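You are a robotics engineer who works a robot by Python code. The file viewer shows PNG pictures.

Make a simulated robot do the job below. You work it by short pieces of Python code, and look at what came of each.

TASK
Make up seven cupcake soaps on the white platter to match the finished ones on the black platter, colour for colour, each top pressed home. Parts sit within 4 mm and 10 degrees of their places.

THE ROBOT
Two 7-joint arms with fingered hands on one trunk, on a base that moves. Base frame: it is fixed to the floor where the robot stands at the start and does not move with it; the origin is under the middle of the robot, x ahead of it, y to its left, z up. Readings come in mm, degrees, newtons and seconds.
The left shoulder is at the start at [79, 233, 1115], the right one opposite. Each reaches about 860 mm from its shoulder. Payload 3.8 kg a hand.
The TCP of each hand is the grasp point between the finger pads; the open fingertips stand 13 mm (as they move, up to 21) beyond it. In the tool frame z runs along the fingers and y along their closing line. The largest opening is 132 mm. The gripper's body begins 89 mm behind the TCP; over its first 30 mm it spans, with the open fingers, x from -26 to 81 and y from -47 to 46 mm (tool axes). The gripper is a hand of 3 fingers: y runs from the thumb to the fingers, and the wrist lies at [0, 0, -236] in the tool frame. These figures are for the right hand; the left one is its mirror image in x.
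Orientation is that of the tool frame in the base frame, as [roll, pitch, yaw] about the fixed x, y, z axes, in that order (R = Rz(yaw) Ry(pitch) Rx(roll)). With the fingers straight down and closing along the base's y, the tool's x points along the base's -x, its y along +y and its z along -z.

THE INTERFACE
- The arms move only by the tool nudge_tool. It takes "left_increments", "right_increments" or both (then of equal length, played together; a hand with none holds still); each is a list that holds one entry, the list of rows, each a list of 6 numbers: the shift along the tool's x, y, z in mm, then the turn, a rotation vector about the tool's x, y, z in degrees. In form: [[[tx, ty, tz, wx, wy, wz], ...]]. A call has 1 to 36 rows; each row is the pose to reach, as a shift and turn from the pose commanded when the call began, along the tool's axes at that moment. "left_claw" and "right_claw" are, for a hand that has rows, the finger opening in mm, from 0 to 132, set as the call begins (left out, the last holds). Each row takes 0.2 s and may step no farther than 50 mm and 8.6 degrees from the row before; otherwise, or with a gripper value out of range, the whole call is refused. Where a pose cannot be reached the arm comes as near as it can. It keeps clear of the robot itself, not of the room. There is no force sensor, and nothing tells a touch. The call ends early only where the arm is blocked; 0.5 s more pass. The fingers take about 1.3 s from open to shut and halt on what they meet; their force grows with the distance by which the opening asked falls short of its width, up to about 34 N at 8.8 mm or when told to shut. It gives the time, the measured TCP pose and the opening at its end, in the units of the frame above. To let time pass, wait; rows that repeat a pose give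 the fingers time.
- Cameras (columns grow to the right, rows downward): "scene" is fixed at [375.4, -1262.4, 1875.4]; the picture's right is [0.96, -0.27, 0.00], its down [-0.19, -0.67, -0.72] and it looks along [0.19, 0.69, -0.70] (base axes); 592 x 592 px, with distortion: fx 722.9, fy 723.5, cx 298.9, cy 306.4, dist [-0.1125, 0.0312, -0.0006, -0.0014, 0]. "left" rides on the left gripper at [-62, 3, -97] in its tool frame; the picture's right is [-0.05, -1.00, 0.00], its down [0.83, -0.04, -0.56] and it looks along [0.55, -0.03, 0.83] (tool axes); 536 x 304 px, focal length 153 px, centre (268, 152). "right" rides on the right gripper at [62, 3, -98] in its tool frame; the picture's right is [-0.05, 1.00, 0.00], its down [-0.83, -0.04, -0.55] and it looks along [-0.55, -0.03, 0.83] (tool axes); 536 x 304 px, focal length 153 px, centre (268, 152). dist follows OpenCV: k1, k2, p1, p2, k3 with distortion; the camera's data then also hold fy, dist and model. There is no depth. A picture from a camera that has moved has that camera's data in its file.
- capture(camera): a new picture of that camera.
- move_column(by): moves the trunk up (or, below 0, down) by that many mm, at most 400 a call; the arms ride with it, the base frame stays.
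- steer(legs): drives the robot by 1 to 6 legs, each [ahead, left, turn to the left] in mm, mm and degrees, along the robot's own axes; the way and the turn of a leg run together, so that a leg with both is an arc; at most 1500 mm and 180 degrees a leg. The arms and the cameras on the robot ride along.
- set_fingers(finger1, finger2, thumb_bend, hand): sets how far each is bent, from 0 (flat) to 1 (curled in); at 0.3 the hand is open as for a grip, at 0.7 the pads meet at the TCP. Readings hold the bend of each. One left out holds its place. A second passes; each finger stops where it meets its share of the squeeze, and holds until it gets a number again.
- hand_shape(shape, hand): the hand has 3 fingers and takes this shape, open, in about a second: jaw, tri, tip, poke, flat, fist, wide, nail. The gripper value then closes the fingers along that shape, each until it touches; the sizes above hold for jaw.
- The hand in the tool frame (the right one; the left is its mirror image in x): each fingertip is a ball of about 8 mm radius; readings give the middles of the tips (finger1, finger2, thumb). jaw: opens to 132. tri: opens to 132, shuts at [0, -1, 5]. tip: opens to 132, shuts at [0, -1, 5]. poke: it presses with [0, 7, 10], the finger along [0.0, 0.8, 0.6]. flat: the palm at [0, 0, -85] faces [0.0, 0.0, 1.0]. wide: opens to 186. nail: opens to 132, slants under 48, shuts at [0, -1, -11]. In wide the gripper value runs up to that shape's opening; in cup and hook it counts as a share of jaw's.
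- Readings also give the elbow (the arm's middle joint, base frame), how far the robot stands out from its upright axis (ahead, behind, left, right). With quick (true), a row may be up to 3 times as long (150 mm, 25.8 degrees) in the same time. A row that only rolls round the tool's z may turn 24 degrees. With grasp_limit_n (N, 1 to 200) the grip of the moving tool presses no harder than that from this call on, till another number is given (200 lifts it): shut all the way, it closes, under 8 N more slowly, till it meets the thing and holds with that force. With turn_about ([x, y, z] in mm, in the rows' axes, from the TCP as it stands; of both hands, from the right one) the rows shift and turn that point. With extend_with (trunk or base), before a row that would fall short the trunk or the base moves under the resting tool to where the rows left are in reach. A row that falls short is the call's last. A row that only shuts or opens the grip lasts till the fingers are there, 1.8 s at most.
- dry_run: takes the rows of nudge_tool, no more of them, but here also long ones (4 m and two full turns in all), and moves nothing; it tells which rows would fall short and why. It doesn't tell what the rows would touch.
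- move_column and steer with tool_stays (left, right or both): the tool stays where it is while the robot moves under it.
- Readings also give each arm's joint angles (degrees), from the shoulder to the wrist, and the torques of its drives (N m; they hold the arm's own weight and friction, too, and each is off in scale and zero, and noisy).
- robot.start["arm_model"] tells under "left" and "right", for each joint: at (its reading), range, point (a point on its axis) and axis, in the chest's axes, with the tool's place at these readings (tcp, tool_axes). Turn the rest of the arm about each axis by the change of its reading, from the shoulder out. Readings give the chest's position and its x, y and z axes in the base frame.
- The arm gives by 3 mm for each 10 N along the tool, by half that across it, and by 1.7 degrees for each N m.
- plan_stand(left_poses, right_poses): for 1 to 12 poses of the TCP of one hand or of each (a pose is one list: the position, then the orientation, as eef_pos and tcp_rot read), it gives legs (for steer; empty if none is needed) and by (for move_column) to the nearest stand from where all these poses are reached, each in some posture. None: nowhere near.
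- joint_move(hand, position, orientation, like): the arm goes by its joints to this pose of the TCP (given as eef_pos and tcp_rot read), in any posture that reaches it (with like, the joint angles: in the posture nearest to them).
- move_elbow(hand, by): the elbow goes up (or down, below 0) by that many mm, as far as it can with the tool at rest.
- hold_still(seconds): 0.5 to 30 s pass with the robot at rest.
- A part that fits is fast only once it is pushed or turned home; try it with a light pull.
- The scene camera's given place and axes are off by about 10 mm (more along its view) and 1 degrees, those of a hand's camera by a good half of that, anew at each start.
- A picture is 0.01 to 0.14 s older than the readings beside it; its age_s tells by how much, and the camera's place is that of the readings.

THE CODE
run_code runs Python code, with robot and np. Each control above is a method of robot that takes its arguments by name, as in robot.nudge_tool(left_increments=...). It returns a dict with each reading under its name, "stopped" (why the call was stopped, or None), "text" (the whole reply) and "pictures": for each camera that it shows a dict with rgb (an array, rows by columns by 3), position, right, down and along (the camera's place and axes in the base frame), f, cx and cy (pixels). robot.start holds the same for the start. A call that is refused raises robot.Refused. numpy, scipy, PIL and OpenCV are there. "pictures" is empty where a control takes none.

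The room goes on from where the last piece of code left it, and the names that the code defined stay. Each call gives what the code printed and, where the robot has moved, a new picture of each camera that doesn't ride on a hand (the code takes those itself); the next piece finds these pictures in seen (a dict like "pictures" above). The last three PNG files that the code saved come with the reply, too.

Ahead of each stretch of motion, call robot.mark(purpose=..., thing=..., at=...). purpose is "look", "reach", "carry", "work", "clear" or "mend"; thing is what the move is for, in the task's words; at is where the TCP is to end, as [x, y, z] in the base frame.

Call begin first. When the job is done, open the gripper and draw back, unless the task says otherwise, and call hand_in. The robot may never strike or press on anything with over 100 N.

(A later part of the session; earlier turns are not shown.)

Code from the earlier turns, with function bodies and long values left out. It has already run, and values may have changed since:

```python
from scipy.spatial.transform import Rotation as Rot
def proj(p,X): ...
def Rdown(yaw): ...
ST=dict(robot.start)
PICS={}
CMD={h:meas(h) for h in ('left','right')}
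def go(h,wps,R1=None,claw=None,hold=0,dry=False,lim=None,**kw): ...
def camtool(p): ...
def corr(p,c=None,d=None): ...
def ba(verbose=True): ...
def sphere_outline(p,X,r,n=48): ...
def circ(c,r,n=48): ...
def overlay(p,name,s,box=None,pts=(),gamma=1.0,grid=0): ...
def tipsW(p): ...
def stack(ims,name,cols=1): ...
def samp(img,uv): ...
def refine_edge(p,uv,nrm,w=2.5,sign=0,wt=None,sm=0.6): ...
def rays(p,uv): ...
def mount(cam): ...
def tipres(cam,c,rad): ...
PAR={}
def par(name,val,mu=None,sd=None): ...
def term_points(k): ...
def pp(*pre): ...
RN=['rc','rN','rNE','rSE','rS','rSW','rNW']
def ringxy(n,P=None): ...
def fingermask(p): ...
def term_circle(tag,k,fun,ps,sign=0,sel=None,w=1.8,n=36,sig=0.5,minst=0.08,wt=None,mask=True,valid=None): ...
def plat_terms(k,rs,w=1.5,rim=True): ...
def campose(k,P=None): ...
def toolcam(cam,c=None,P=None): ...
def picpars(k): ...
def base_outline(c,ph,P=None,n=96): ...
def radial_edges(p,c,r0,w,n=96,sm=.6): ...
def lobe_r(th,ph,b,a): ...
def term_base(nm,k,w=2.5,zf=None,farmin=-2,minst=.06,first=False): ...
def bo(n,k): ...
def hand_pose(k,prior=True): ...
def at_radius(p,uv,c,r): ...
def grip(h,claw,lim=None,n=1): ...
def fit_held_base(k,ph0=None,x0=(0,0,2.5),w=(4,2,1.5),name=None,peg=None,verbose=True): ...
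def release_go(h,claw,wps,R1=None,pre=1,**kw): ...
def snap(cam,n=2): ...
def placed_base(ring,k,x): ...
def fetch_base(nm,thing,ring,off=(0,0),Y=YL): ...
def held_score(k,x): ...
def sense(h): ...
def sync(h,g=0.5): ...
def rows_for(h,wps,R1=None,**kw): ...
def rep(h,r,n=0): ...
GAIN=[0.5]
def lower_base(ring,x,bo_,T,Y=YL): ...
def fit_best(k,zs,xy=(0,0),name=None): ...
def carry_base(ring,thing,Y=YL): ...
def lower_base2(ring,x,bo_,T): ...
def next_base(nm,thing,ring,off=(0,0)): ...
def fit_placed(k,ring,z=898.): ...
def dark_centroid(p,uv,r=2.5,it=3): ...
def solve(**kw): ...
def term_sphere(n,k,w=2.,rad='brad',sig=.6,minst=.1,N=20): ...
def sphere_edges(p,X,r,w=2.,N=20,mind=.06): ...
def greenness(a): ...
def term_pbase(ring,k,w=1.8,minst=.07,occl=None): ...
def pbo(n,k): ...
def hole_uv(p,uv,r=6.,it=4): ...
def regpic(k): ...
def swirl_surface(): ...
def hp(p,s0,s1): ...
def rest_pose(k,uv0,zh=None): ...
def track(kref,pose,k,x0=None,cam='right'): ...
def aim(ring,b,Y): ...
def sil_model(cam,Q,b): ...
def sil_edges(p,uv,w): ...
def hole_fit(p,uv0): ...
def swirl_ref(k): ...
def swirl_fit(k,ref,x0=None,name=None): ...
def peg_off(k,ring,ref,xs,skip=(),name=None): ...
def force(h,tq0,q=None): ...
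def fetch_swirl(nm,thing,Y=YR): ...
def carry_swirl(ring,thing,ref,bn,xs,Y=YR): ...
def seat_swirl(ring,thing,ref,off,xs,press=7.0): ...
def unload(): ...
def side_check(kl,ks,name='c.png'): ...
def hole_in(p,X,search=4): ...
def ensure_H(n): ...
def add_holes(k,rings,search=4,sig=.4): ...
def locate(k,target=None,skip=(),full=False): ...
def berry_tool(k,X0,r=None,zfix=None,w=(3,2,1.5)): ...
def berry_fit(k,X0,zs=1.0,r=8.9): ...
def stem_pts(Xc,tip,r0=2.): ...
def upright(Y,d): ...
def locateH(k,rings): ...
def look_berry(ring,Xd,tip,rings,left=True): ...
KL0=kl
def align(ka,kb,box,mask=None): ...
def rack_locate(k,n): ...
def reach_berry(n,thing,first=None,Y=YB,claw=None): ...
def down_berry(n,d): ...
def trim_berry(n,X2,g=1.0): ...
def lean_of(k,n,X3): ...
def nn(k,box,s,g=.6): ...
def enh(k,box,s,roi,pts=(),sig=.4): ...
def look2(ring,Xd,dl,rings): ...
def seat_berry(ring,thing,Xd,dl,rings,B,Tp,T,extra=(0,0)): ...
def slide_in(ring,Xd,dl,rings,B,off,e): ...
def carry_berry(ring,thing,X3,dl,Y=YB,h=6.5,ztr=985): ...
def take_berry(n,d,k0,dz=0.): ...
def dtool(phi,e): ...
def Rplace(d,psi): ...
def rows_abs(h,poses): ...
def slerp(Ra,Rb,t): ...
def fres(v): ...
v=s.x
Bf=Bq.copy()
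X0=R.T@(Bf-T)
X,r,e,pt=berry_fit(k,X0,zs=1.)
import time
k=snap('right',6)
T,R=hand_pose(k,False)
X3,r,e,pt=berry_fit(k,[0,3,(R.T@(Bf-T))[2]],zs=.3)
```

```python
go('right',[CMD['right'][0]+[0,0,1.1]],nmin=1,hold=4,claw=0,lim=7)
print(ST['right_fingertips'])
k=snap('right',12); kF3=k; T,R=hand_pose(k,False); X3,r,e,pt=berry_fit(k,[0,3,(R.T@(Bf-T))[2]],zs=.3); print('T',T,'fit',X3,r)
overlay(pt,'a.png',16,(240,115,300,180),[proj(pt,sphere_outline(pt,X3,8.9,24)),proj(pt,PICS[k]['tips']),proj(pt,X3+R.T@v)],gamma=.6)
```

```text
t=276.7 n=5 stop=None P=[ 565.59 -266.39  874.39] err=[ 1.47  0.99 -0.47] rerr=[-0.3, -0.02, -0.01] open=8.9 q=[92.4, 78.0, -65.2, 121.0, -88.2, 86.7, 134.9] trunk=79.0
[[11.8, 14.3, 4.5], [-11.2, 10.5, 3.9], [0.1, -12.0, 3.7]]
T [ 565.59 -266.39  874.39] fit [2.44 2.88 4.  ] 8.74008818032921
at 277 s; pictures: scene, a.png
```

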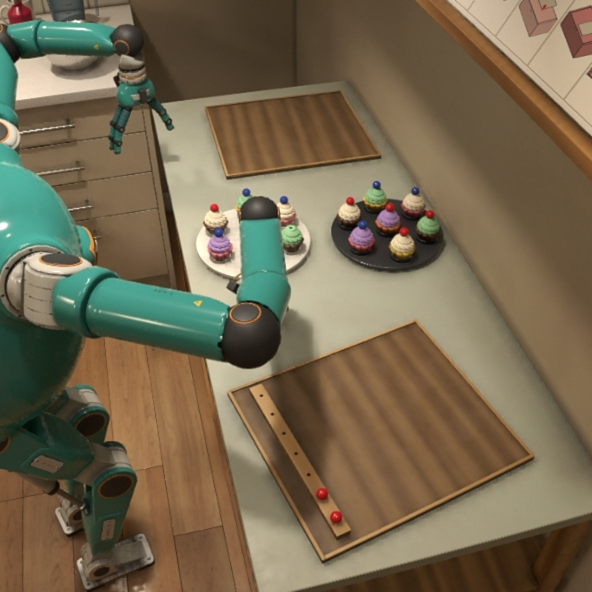

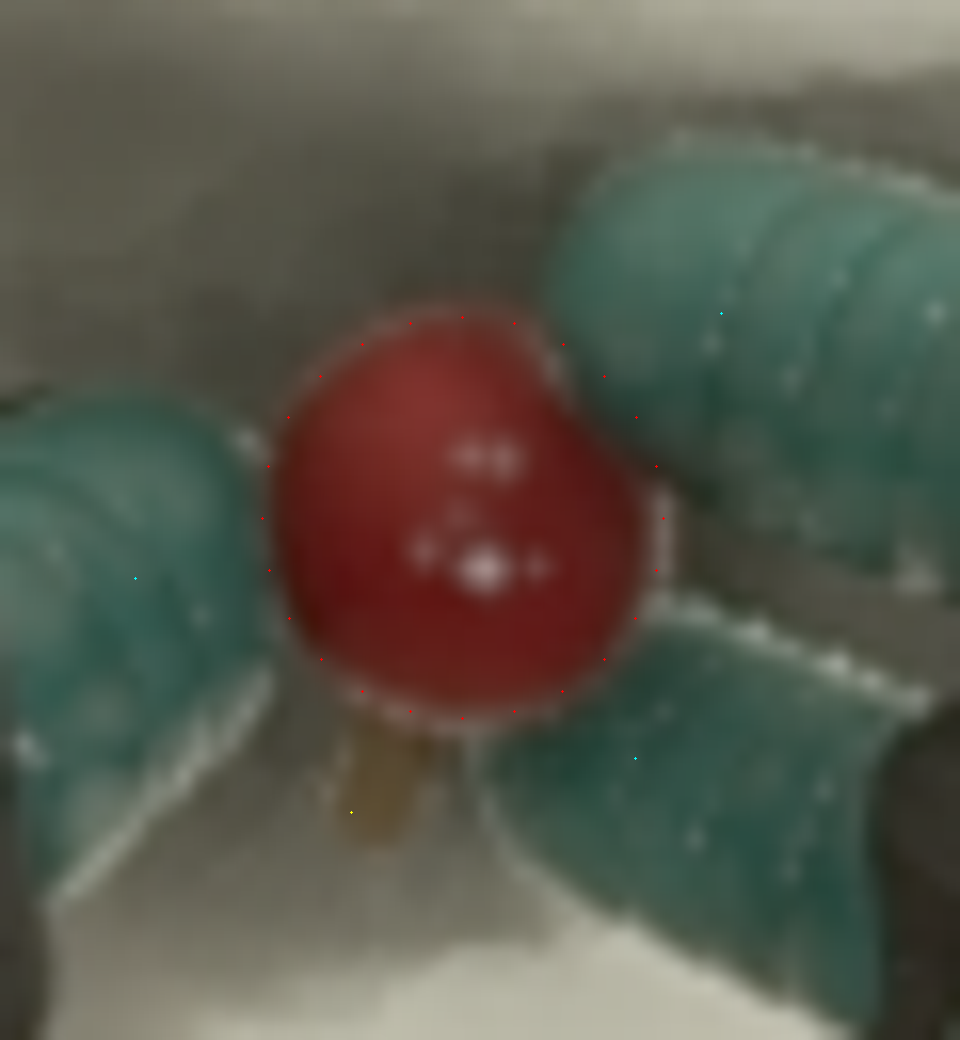

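```python
robot.mark(purpose='carry',thing='fallen red berry to the yellow and cream cupcake',at=list(PAR['pt_H_rS']+[0,-4,9.6]))
go('right',[CMD['right'][0]+[0,0,25]],nmin=3,ease=False); print(ST['right_fingertips'])
k=snap('right',12); kF4=k; X4,r,e,pt=berry_fit(k,X3,zs=.3); print('fit',X4,r)
stack([overlay(dict(pt,rgb=PICS[q]['rgb']),None,14,(240,115,300,180),[proj(pt,sphere_outline(pt,X3,8.9,24)),proj(pt,X3+R.T@v)],gamma=.6) for q in (kF3,kF4)],'a.png',2)
```

```text
t=277.7 n=3 stop=None P=[ 564.52 -267.37  899.73] err=[ 0.41  0.   -0.13] rerr=[0.07, -0.02, -0.03] open=8.8 q=[95.1, 79.0, -64.7, 120.9, -85.2, 88.4, 134.6] trunk=79.0
[[12.8, 14.7, 5.3], [-11.2, 10.5, 3.9], [0.0, -14.5, 4.3]]
fit [2.45 2.91 4.01] 8.799881003492105
at 278 s; pictures: scene, a.png
```

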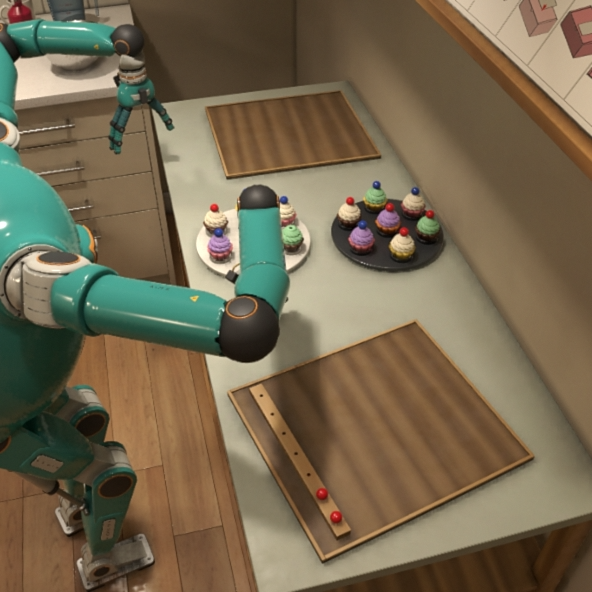

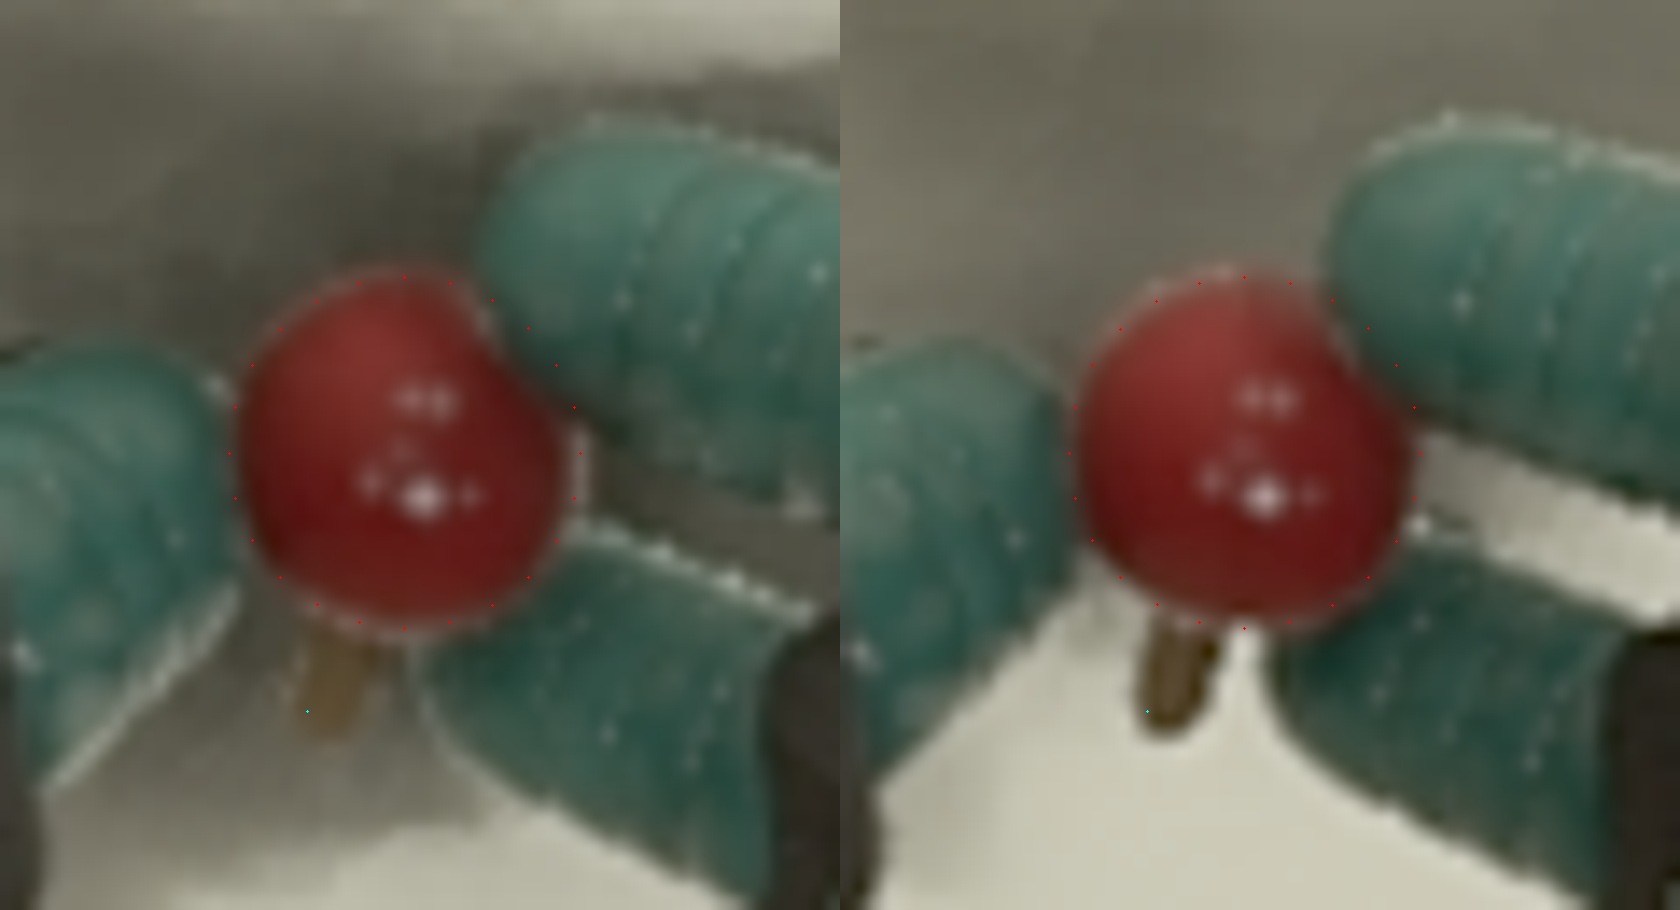

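```python
robot.mark(purpose='mend',thing='fallen red berry, grip anew with its stem clear of the fingers',at=[561,-269,875.2]); GAIN[0]=0
go('right',[CMD['right'][0]+[0,0,-25.0]],nmin=4)
k=snap('right',4); T,R=hand_pose(k,False); Bw=T+R@X4; print(T,Bw,Bf)
Yq=Rdown(222.5); GT=np.array([-1.5,2.8,4.9]); Bw[2]=Bf[2]
d=Bw-Yq@GT-T; print(d)
release_go('right',26,[CMD['right'][0]+np.r_[d[:2],0.5]],Yq,pre=2,nmin=2)
k=snap('right',12); T,R=hand_pose(k,False); X,r,e,pt=berry_fit(k,R.T@(Bw-T),zs=.4); print('T',T,'fit',X,r,R.T@(Bw-T))
overlay(pt,'a.png',12,(230,110,310,185),[proj(pt,sphere_outline(pt,X,8.9,24)),proj(pt,X+19.3*dtool(203,6))],gamma=.6)
```

```text
t=278.8 n=4 stop=None P=[ 564.71 -267.67  874.69] err=[ 0.6  -0.3  -0.17] rerr=[0.04, 0.01, 0.05] open=8.9 q=[92.4, 78.0, -65.9, 121.0, -88.3, 86.2, 134.8] trunk=79.0
[ 564.71 -267.67  874.69] [ 561.06 -266.7   870.66] [ 561.94 -265.13  870.37]
[-2.86 -2.1   0.58]
t=280.9 n=4 stop=None P=[ 561.57 -268.66  874.8 ] err=[ 0.32  0.82 -0.56] rerr=[0.15, 0.18, -0.03] open=25.5 q=[91.9, 78.4, -65.5, 121.3, -87.8, 86.1, 127.1] trunk=79.0
T [ 561.57 -268.66  874.8 ] fit [0.03 2.08 4.45] 8.653156803034038 [-0.95  1.77  4.43]
at 281 s; pictures: scene, a.png
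```

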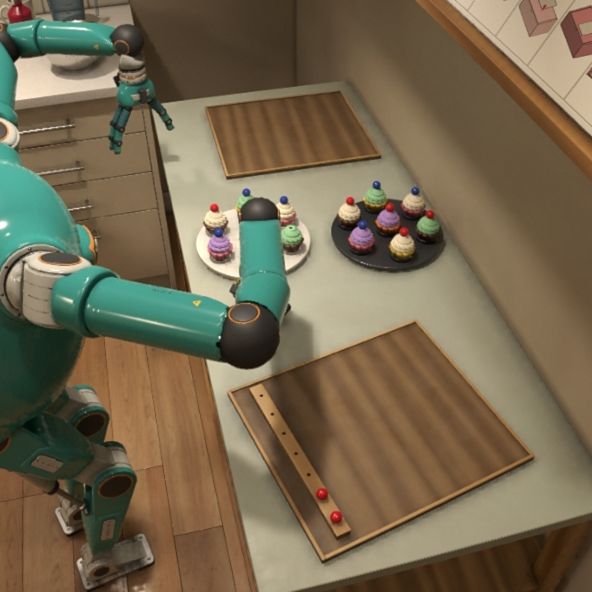

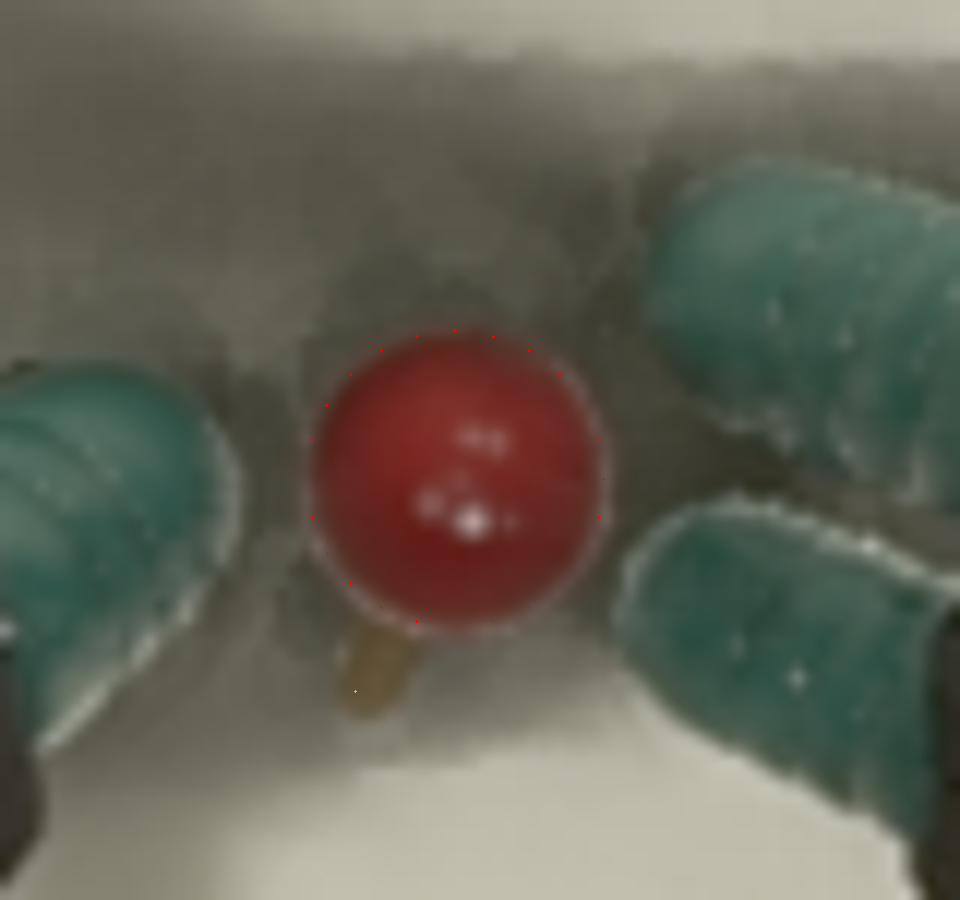

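```python
go('right',[CMD['right'][0]+R@np.array([1.5,-.5,-.2])],Rdown(225.),nmin=1)
k=snap('right',4); T,R=hand_pose(k,False); X,r,e,pt=berry_fit(k,[-1.3,2.6,T[2]-Bf[2]],zs=.4); print('T',T,'fit',X,r)
if -2.4<X[0]<-.3:
    grip('right',0,7)
    k=snap('right',12); kF3=k; T,R=hand_pose(k,False); X3,r,e,pt=berry_fit(k,X,zs=.3); print('T',T,'fit',X3,r)
    overlay(pt,'a.png',16,(240,115,300,180),[proj(pt,sphere_outline(pt,X3,8.9,24)),proj(pt,PICS[k]['tips']),proj(pt,X3+19.3*dtool(203,6))],gamma=.6)
```

```text
t=281.6 n=1 stop=None P=[ 561.03 -270.74  875.42] err=[ 0.54  0.12 -0.14] rerr=[0.11, 0.2, -0.22] open=27.3 q=[91.8, 78.8, -65.4, 121.5, -87.7, 86.1, 124.7] trunk=79.0
T [ 561.03 -270.74  875.42] fit [-2.05  3.16  5.04] 8.809667221189642
t=282.9 n=0 stop=None P=[ 561.14 -270.59  875.52] err=[ 0.65  0.27 -0.03] rerr=[0.01, -0.0, -0.01] open=11.5 q=[91.8, 78.7, -65.4, 121.5, -87.7, 86.1, 124.7] trunk=79.0
[[11.2, 9.0, 5.3], [-12.2, 16.4, 5.8], [0.6, -17.1, 4.0]] [0.69, 0.65, 0.65]
T [ 561.14 -270.59  875.52] fit [-2.44  1.24  5.05] 8.778712594018721
at 283 s; pictures: scene, a.png
```

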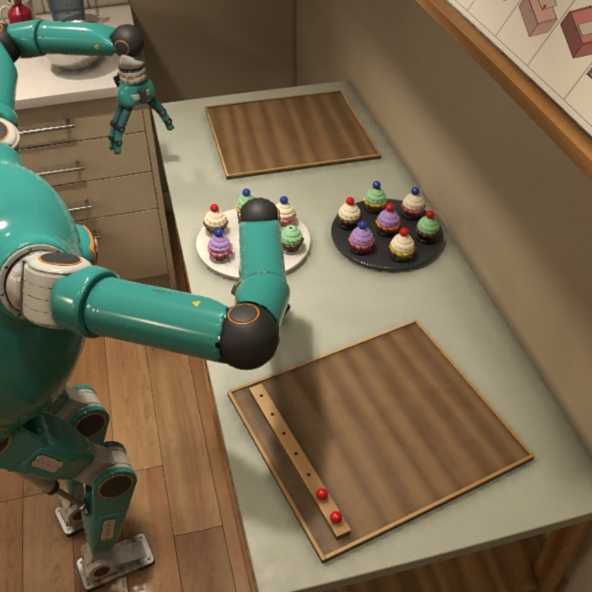

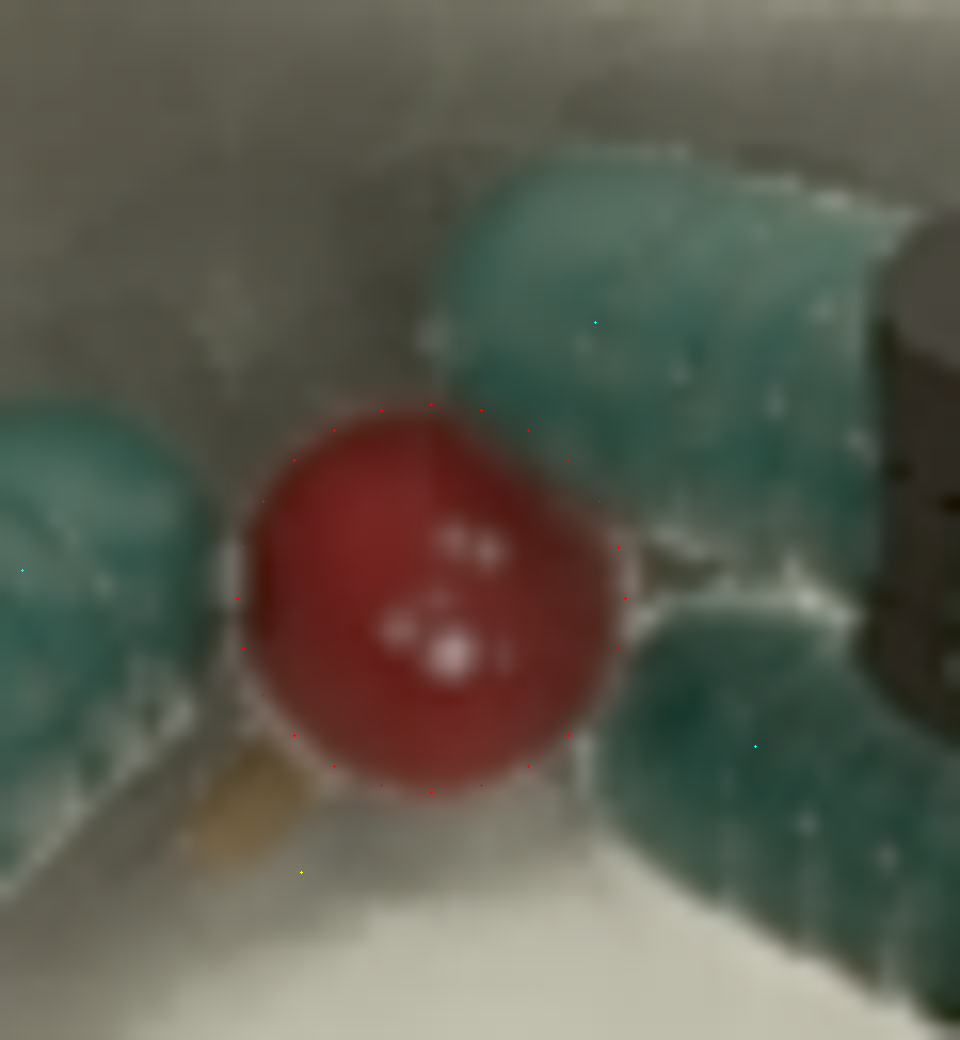

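```python
k0=snap('right',6)
print(align(kF3,k0,(240,138,256,165)))
go('right',[CMD['right'][0]+[0,0,.5]],nmin=1,hold=2,claw=0,lim=7)
print(ST['right_fingertips'])
k=snap('right',12); kF3=k; T,R=hand_pose(k,False); X3,r,e,pt=berry_fit(k,[-2,2,T[2]-Bf[2]],zs=.3); print('T',T,'fit',X3,r)
stack([overlay(dict(pt,rgb=PICS[q]['rgb']),None,14,(240,115,300,180),[proj(pt,sphere_outline(pt,X3,8.9,24)),proj(pt,[X3+19.3*dtool(a,6) for a in (195,205,215,225)])],gamma=.6) for q in (k0,kF3)],'a.png',2)
```

```text
[ 0. -0.]
t=283.8 n=3 stop=None P=[ 560.93 -270.55  875.66] err=[ 0.45  0.3  -0.39] rerr=[-0.01, 0.0, -0.01] open=9.7 q=[91.8, 78.7, -65.4, 121.5, -87.7, 86.1, 124.8] trunk=79.0
[[12.3, 5.8, 3.8], [-12.1, 14.8, 4.6], [0.2, -14.0, 4.2]]
T [ 560.93 -270.55  875.66] fit [-2.97  2.17  5.29] 8.795076777736714
at 284 s; pictures: scene, a.png
```

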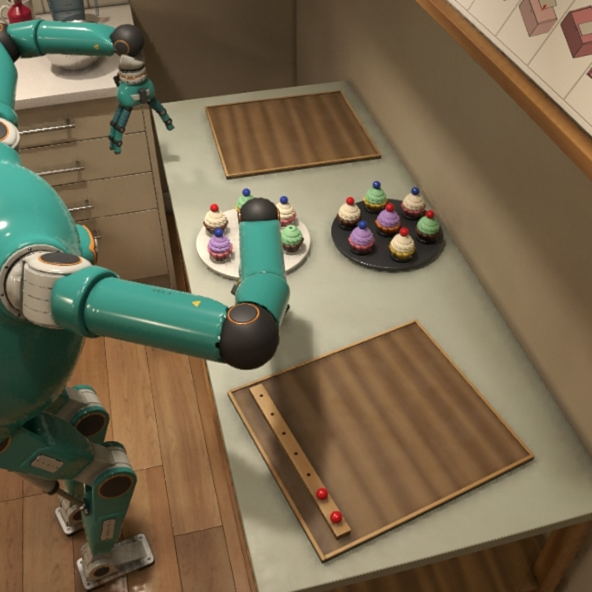

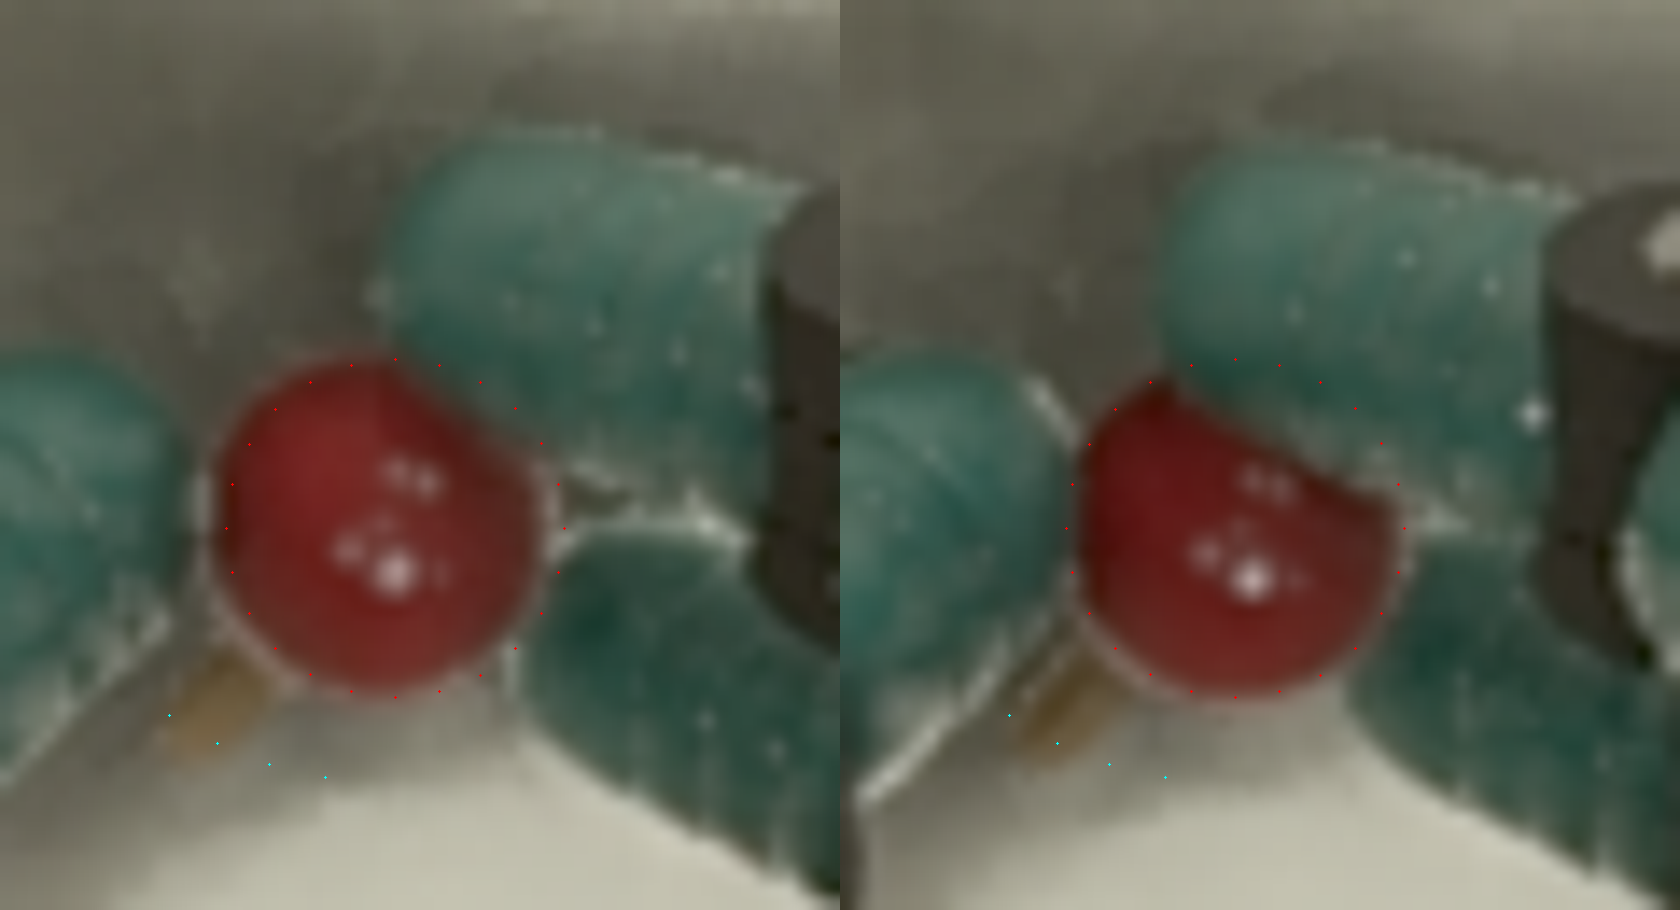

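```python
dS=dtool(215.5,6); H=PAR['pt_H_rS']
def plan_side(psi,h=8.):
    Rp=Rplace(dS,psi); c=H+[0,0,h]-Rp@(X3+19.5*dS); return Rp,c
body=np.array([[x,y,z] for x in(-26,81) for y in(-47,47) for z in(-89,-119)]+[[x,y,z] for x in(-22,22) for y,z in((-55,-55),(55,-55),(-40,-15),(40,-15),(-22,13),(22,13))]+[[x,y,-236] for x,y in((45,0),(-45,0),(0,45),(0,-45))],float)
for psi in (90,100,110):
    Rp,c=plan_side(psi); P0,R0=CMD['right']
    wps=[np.r_[P0[:2],945],[c[0]-8,c[1]-60,975],[c[0],c[1]-6,975],c]
    rows,end=rows_for('right',wps,Rp,blend=24,turn=(.15,.85))
    low=[];near=[]
    for rw in rows:
        P=P0+R0@np.array(rw[:3]); Rr=R0@Rot.from_rotvec(rw[3:],degrees=True).as_matrix(); W=P+body@Rr.T; low.append(W[:,2].min())
        near.append(min([np.min(np.where(W[:,2]<955,np.linalg.norm(W[:,:2]-PAR['pt_H_'+n][:2],axis=1),999)) for n in RN if n!='rS']))
    print(psi,len(rows),c,'lowest',np.round(low),'nearest other',round(min(near)))
    go('right',wps,Rp,blend=24,turn=(.15,.85),dry=True)
```

```text
90 26 [ 583.12 -127.36  958.74] lowest [867. 874. 884. 893. 900. 907. 914. 920. 924. 927. 928. 929. 931. 933. 935. 937. 937. 937. 936. 934. 932. 931. 929. 923. 917. 915.] nearest other 60
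26 every row is in reach
right fingertips at the last pose, as now bent (base frame): [[581.0, -121.0, 970.0], [603.0, -121.0, 956.0], [572.0, -123.0, 949.0]]
100 24 [ 584.06 -127.89  958.74] lowest [867. 875. 885. 895. 903. 910. 917. 923. 926. 927. 929. 931. 933. 935. 937. 938. 937. 936. 933. 931. 929. 924. 918. 915.] nearest other 60
24 every row is in reach
right fingertips at the last pose, as now bent (base frame): [[581.0, -122.0, 970.0], [602.0, -119.0, 956.0], [573.0, -126.0, 949.0]]
110 23 [ 585.08 -128.25  958.74] lowest [868. 876. 886. 897. 904. 912. 919. 924. 926. 928. 930. 932. 934. 937. 938. 938. 937. 934. 931. 929. 924. 918. 915.] nearest other 60
23 every row is in reach
right fingertips at the last pose, as now bent (base frame): [[582.0, -123.0, 970.0], [602.0, -116.0, 956.0], [574.0, -128.0, 949.0]]
at 284 s; pictures: scene
```

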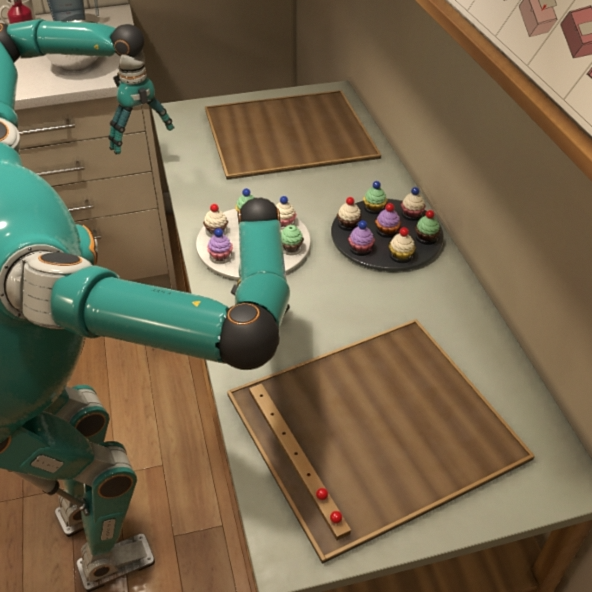

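```python
Rp,c=plan_side(105,9.)
robot.mark(purpose='carry',thing='fallen red berry to the yellow and cream cupcake',at=list(c-[0,0,18])); GAIN[0]=0
go('right',[CMD['right'][0]+[0,0,25]],nmin=3,ease=False); print(ST['right_fingertips'])
k=snap('right',12); kF4=k; X4,r,e,pt=berry_fit(k,X3,zs=.3); print('fit',X4,r)
stack([overlay(dict(pt,rgb=PICS[q]['rgb']),None,14,(240,115,300,180),[proj(pt,sphere_outline(pt,X3,8.9,24)),proj(pt,[X3+19.3*dtool(a,6) for a in (205,215,225)])],gamma=.6) for q in (kF3,kF4)],'c.png',2)
assert np.linalg.norm(X4-X3)<.6 and ST['right_opening']>6
P0=CMD['right'][0]; GAIN[0]=.4
go('right',[np.r_[P0[:2],950],[c[0]-8,c[1]-60,975],[c[0],c[1]-6,975],c],Rp,blend=24,turn=(.05,.85))
print(ST['right_elbow'],ST['right_fingertips'])
k=snap('right',12); kl=snap('left',16)
overlay(PICS[k],'a.png',3,gamma=.7); overlay(PICS[kl],'b.png',8,(200,190,370,304),gamma=.65)
```

```text
t=284.8 n=3 stop=None P=[ 561.04 -270.71  900.3 ] err=[ 0.56  0.15 -0.76] rerr=[-0.08, -0.05, -0.06] open=9.9 q=[94.1, 79.6, -63.5, 121.4, -84.6, 88.8, 124.6] trunk=79.0
[[12.3, 5.8, 3.8], [-11.7, 14.3, 5.4], [0.2, -14.0, 4.2]]
fit [-3.22  2.01  5.29] 8.83782961901836
t=289.4 n=21 stop=None P=[ 583.7  -128.28  957.87] err=[-0.87 -0.19 -1.87] rerr=[0.09, -0.34, 0.12] open=9.3 q=[67.1, 74.5, -54.4, 99.6, -9.4, 49.3, 134.7] trunk=79.0
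[456.1, -580.0, 1045.7] [[12.6, 6.6, 5.5], [-11.7, 14.3, 5.4], [0.2, -14.0, 4.2]]
at 289 s; pictures: scene, c.png, a.png, b.png
```

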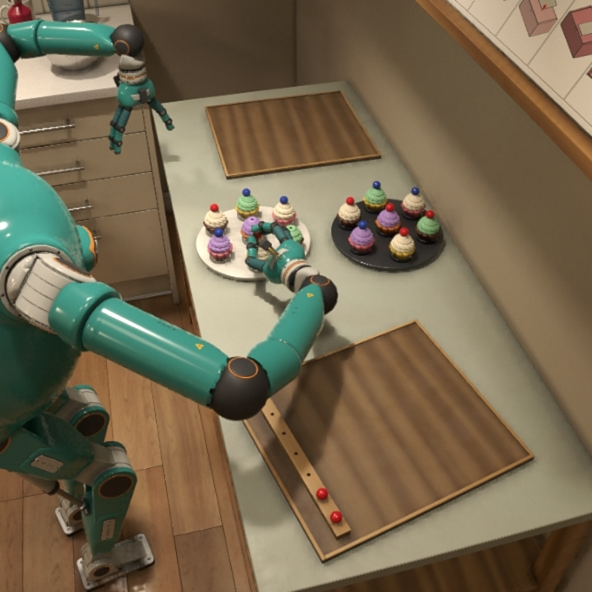

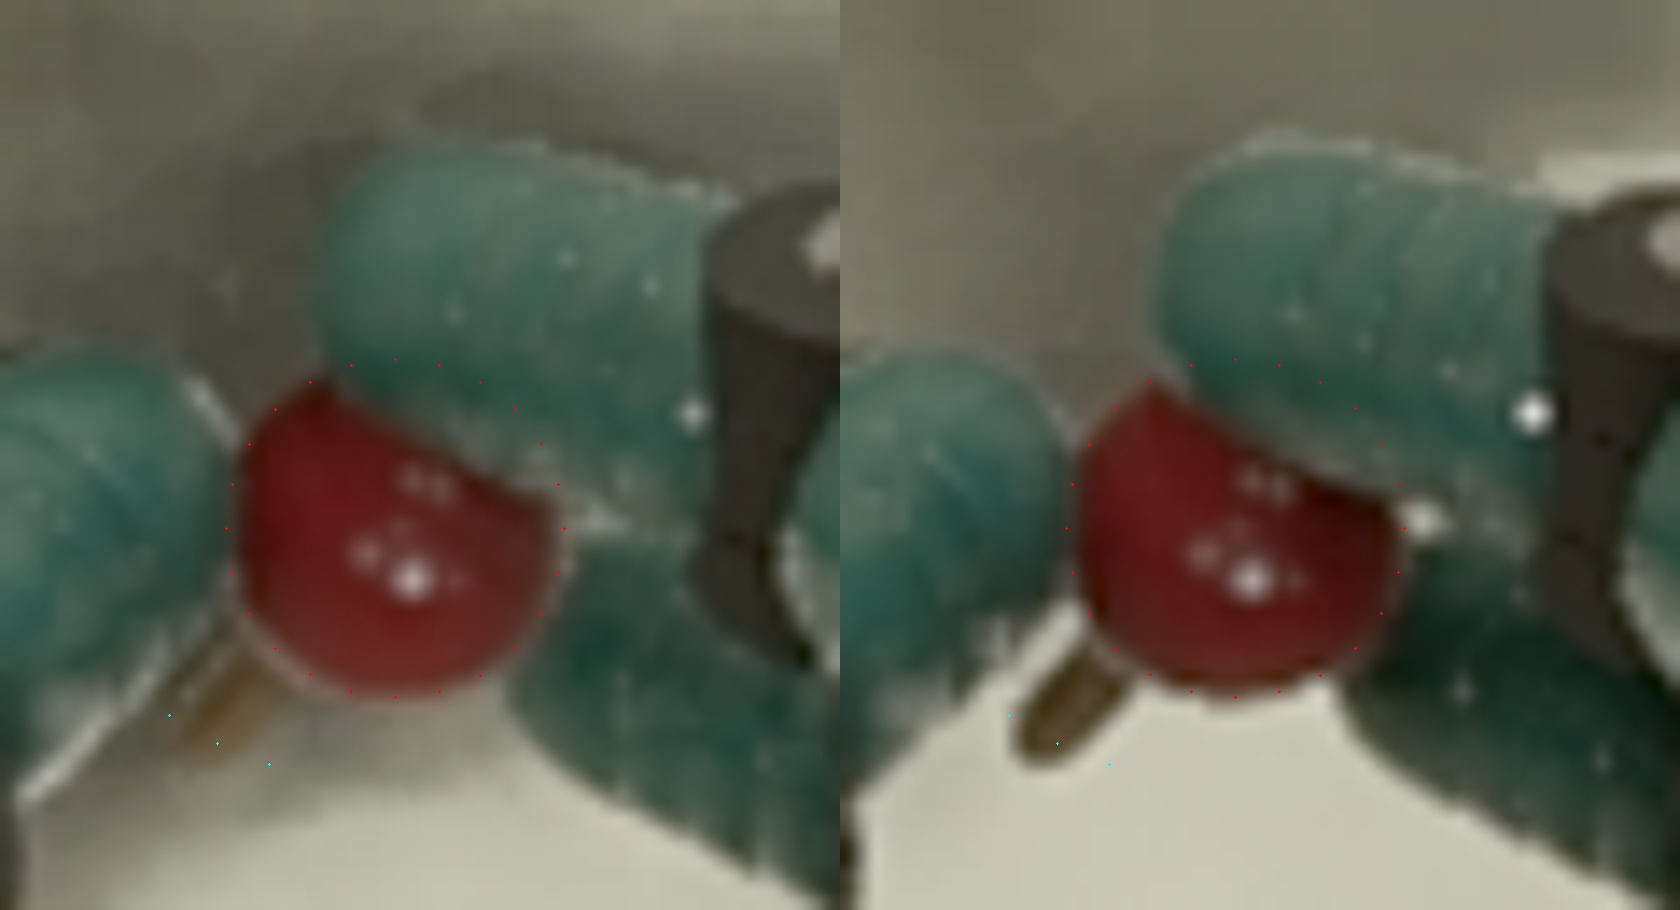

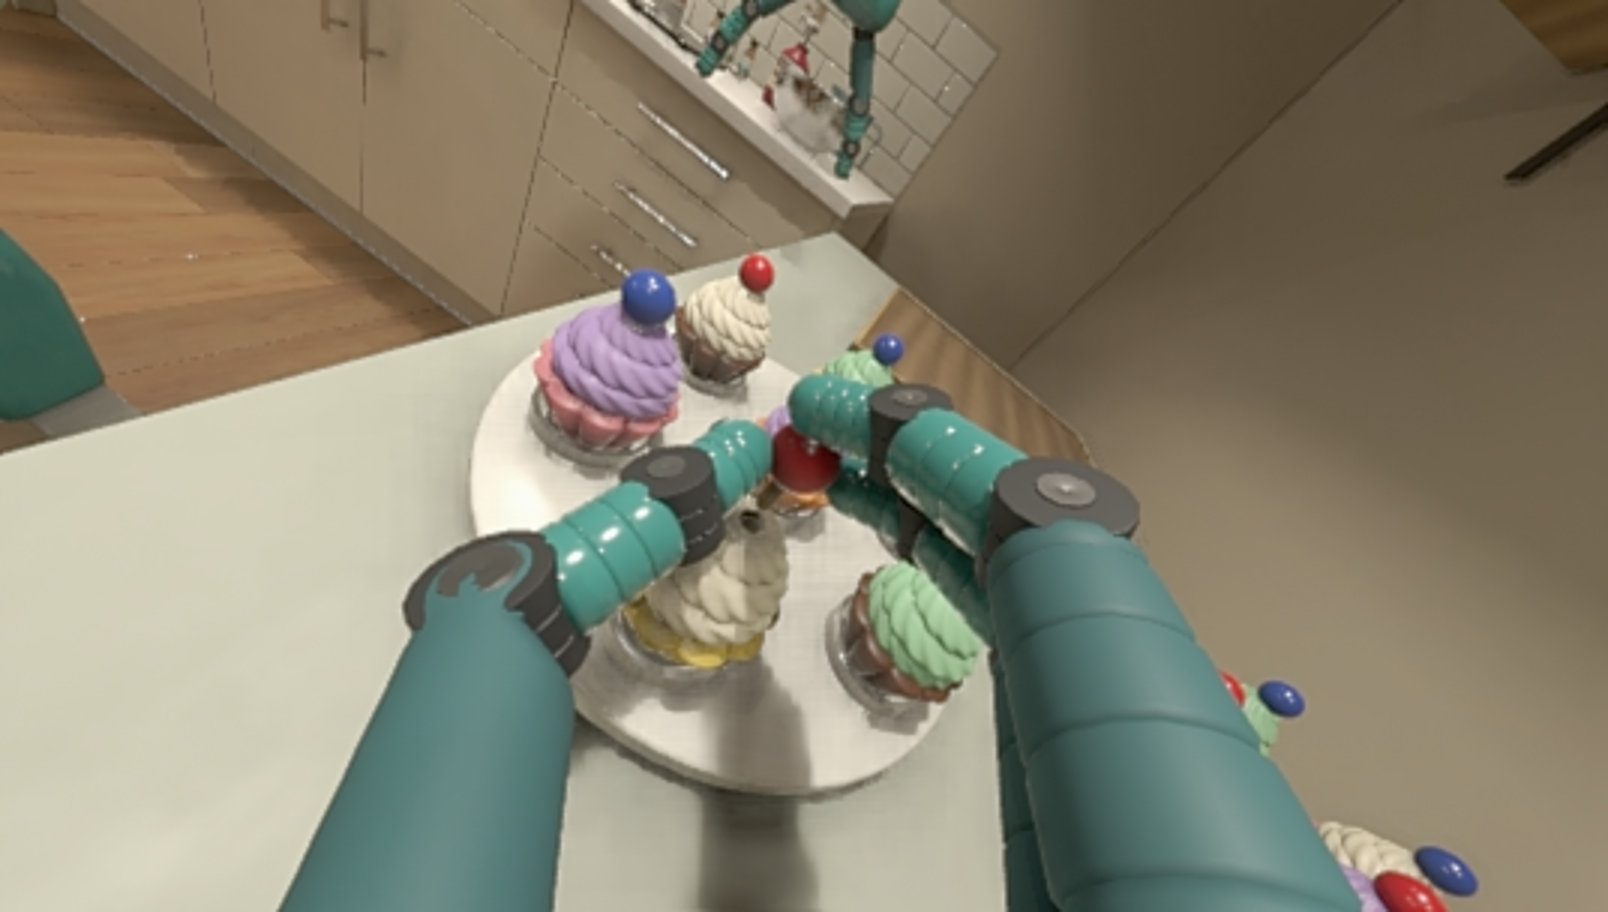

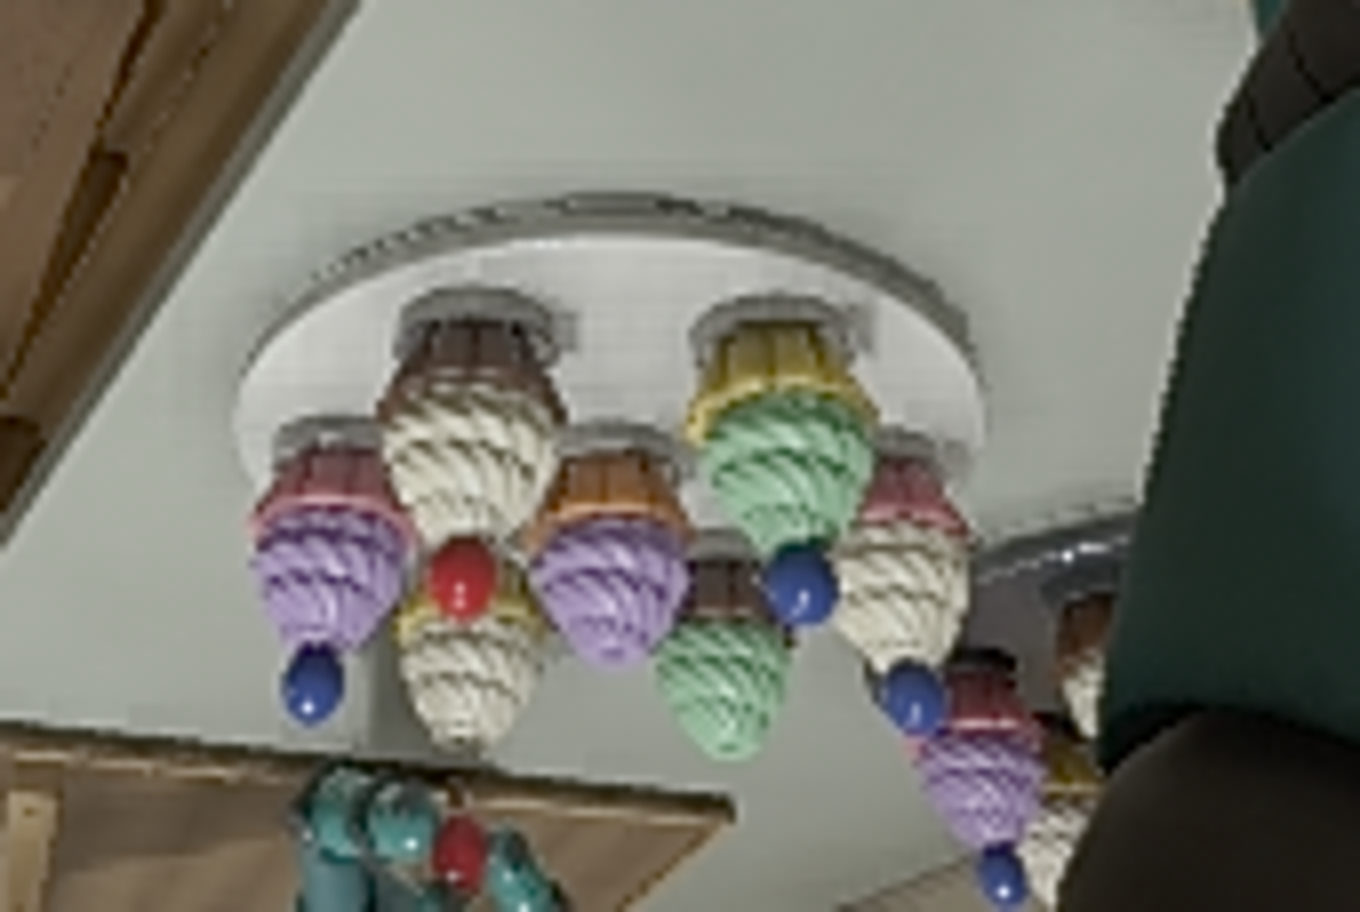

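```python
def look3(ring,Xd,d,L=19.5,loc=True):
    kd=snap('right',12); X2,rr,e,p=berry_fit(kd,Xd,zs=.2)
    if loc: locateH(kd,[])
    T,R=hand_pose(kd,False); B=T+R@X2; Tp=T+R@(Xd+L*d); H=PAR['pt_H_'+ring]
    print(kd,'berry tool',X2,'berry-H',B-H,'tip-H',Tp-H,'T-CMD',T-CMD['right'][0],'stem dir',R@d,'open',ST['right_opening'])
    P_=campose(kd); ims=[overlay(P_,None,16,(235,135,285,190),[proj(P_,circ(H,4,16)),proj(P_,circ(Tp,2.1,12)),proj(P_,sphere_outline(P_,B,8.9,24))],gamma=.6)]
    kl=snap('left',16); PAR['d_'+kl]=PAR['d_'+KL0].copy(); PICS[kl].update({n:PICS[KL0][n] for n in('position','right','down','along')})
    L_=campose(kl); L_['cx']-=.2; L_['cy']+=.5; c=proj(L_,np.r_[H[:2],942])[0]; ims.append(overlay(L_,None,28,(c[0]-15,c[1]-14,c[0]+14,c[1]+16),[proj(L_,sphere_outline(L_,B,9,24)),proj(L_,[Tp]),proj(L_,[H])],gamma=.6))
    stack(ims,'a.png',2)
    ks=snap('scene',12); S2=campose(ks); c=proj(S2,np.r_[H[:2],942])[0]
    overlay(S2,'b.png',20,(c[0]-22,c[1]-22,c[0]+22,c[1]+20),[proj(S2,sphere_outline(S2,B,9,24)),proj(S2,[Tp]),proj(S2,circ(H,4,12))],gamma=.7)
    return kd,kl,X2,B,Tp,T
dS=dtool(217,6); X4=np.array([-3.1,2.05,5.3])
kd,kl,Xd,B,Tp,T=look3('rS',X4,dS)
P_=campose(kd); overlay(P_,'c.png',4,(140,70,380,290),[np.vstack([proj(P_,sphere_outline(P_,PAR['pt_H_'+n]+[0,0,9.6],8.9,20)) for n in('rSW','rNW','rN')]),proj(P_,circ(np.r_[PAR['plat'][:2],PAR['plz'][0]],PAR['plr'][0],90)),pbo('rS',kd)[::2]],gamma=.7);
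```

```text
locate R184 [0.79, -0.58, 0.32] {}
R184 berry tool [-2.29  2.31  5.3 ] berry-H [-0.78  0.59 27.94] tip-H [-0.85  0.48  7.63] T-CMD [-0.14  0.66 -0.48] stem dir [-0.02 -0.   -1.  ] open 9.3
at 289 s; pictures: a.png, b.png, c.png
```

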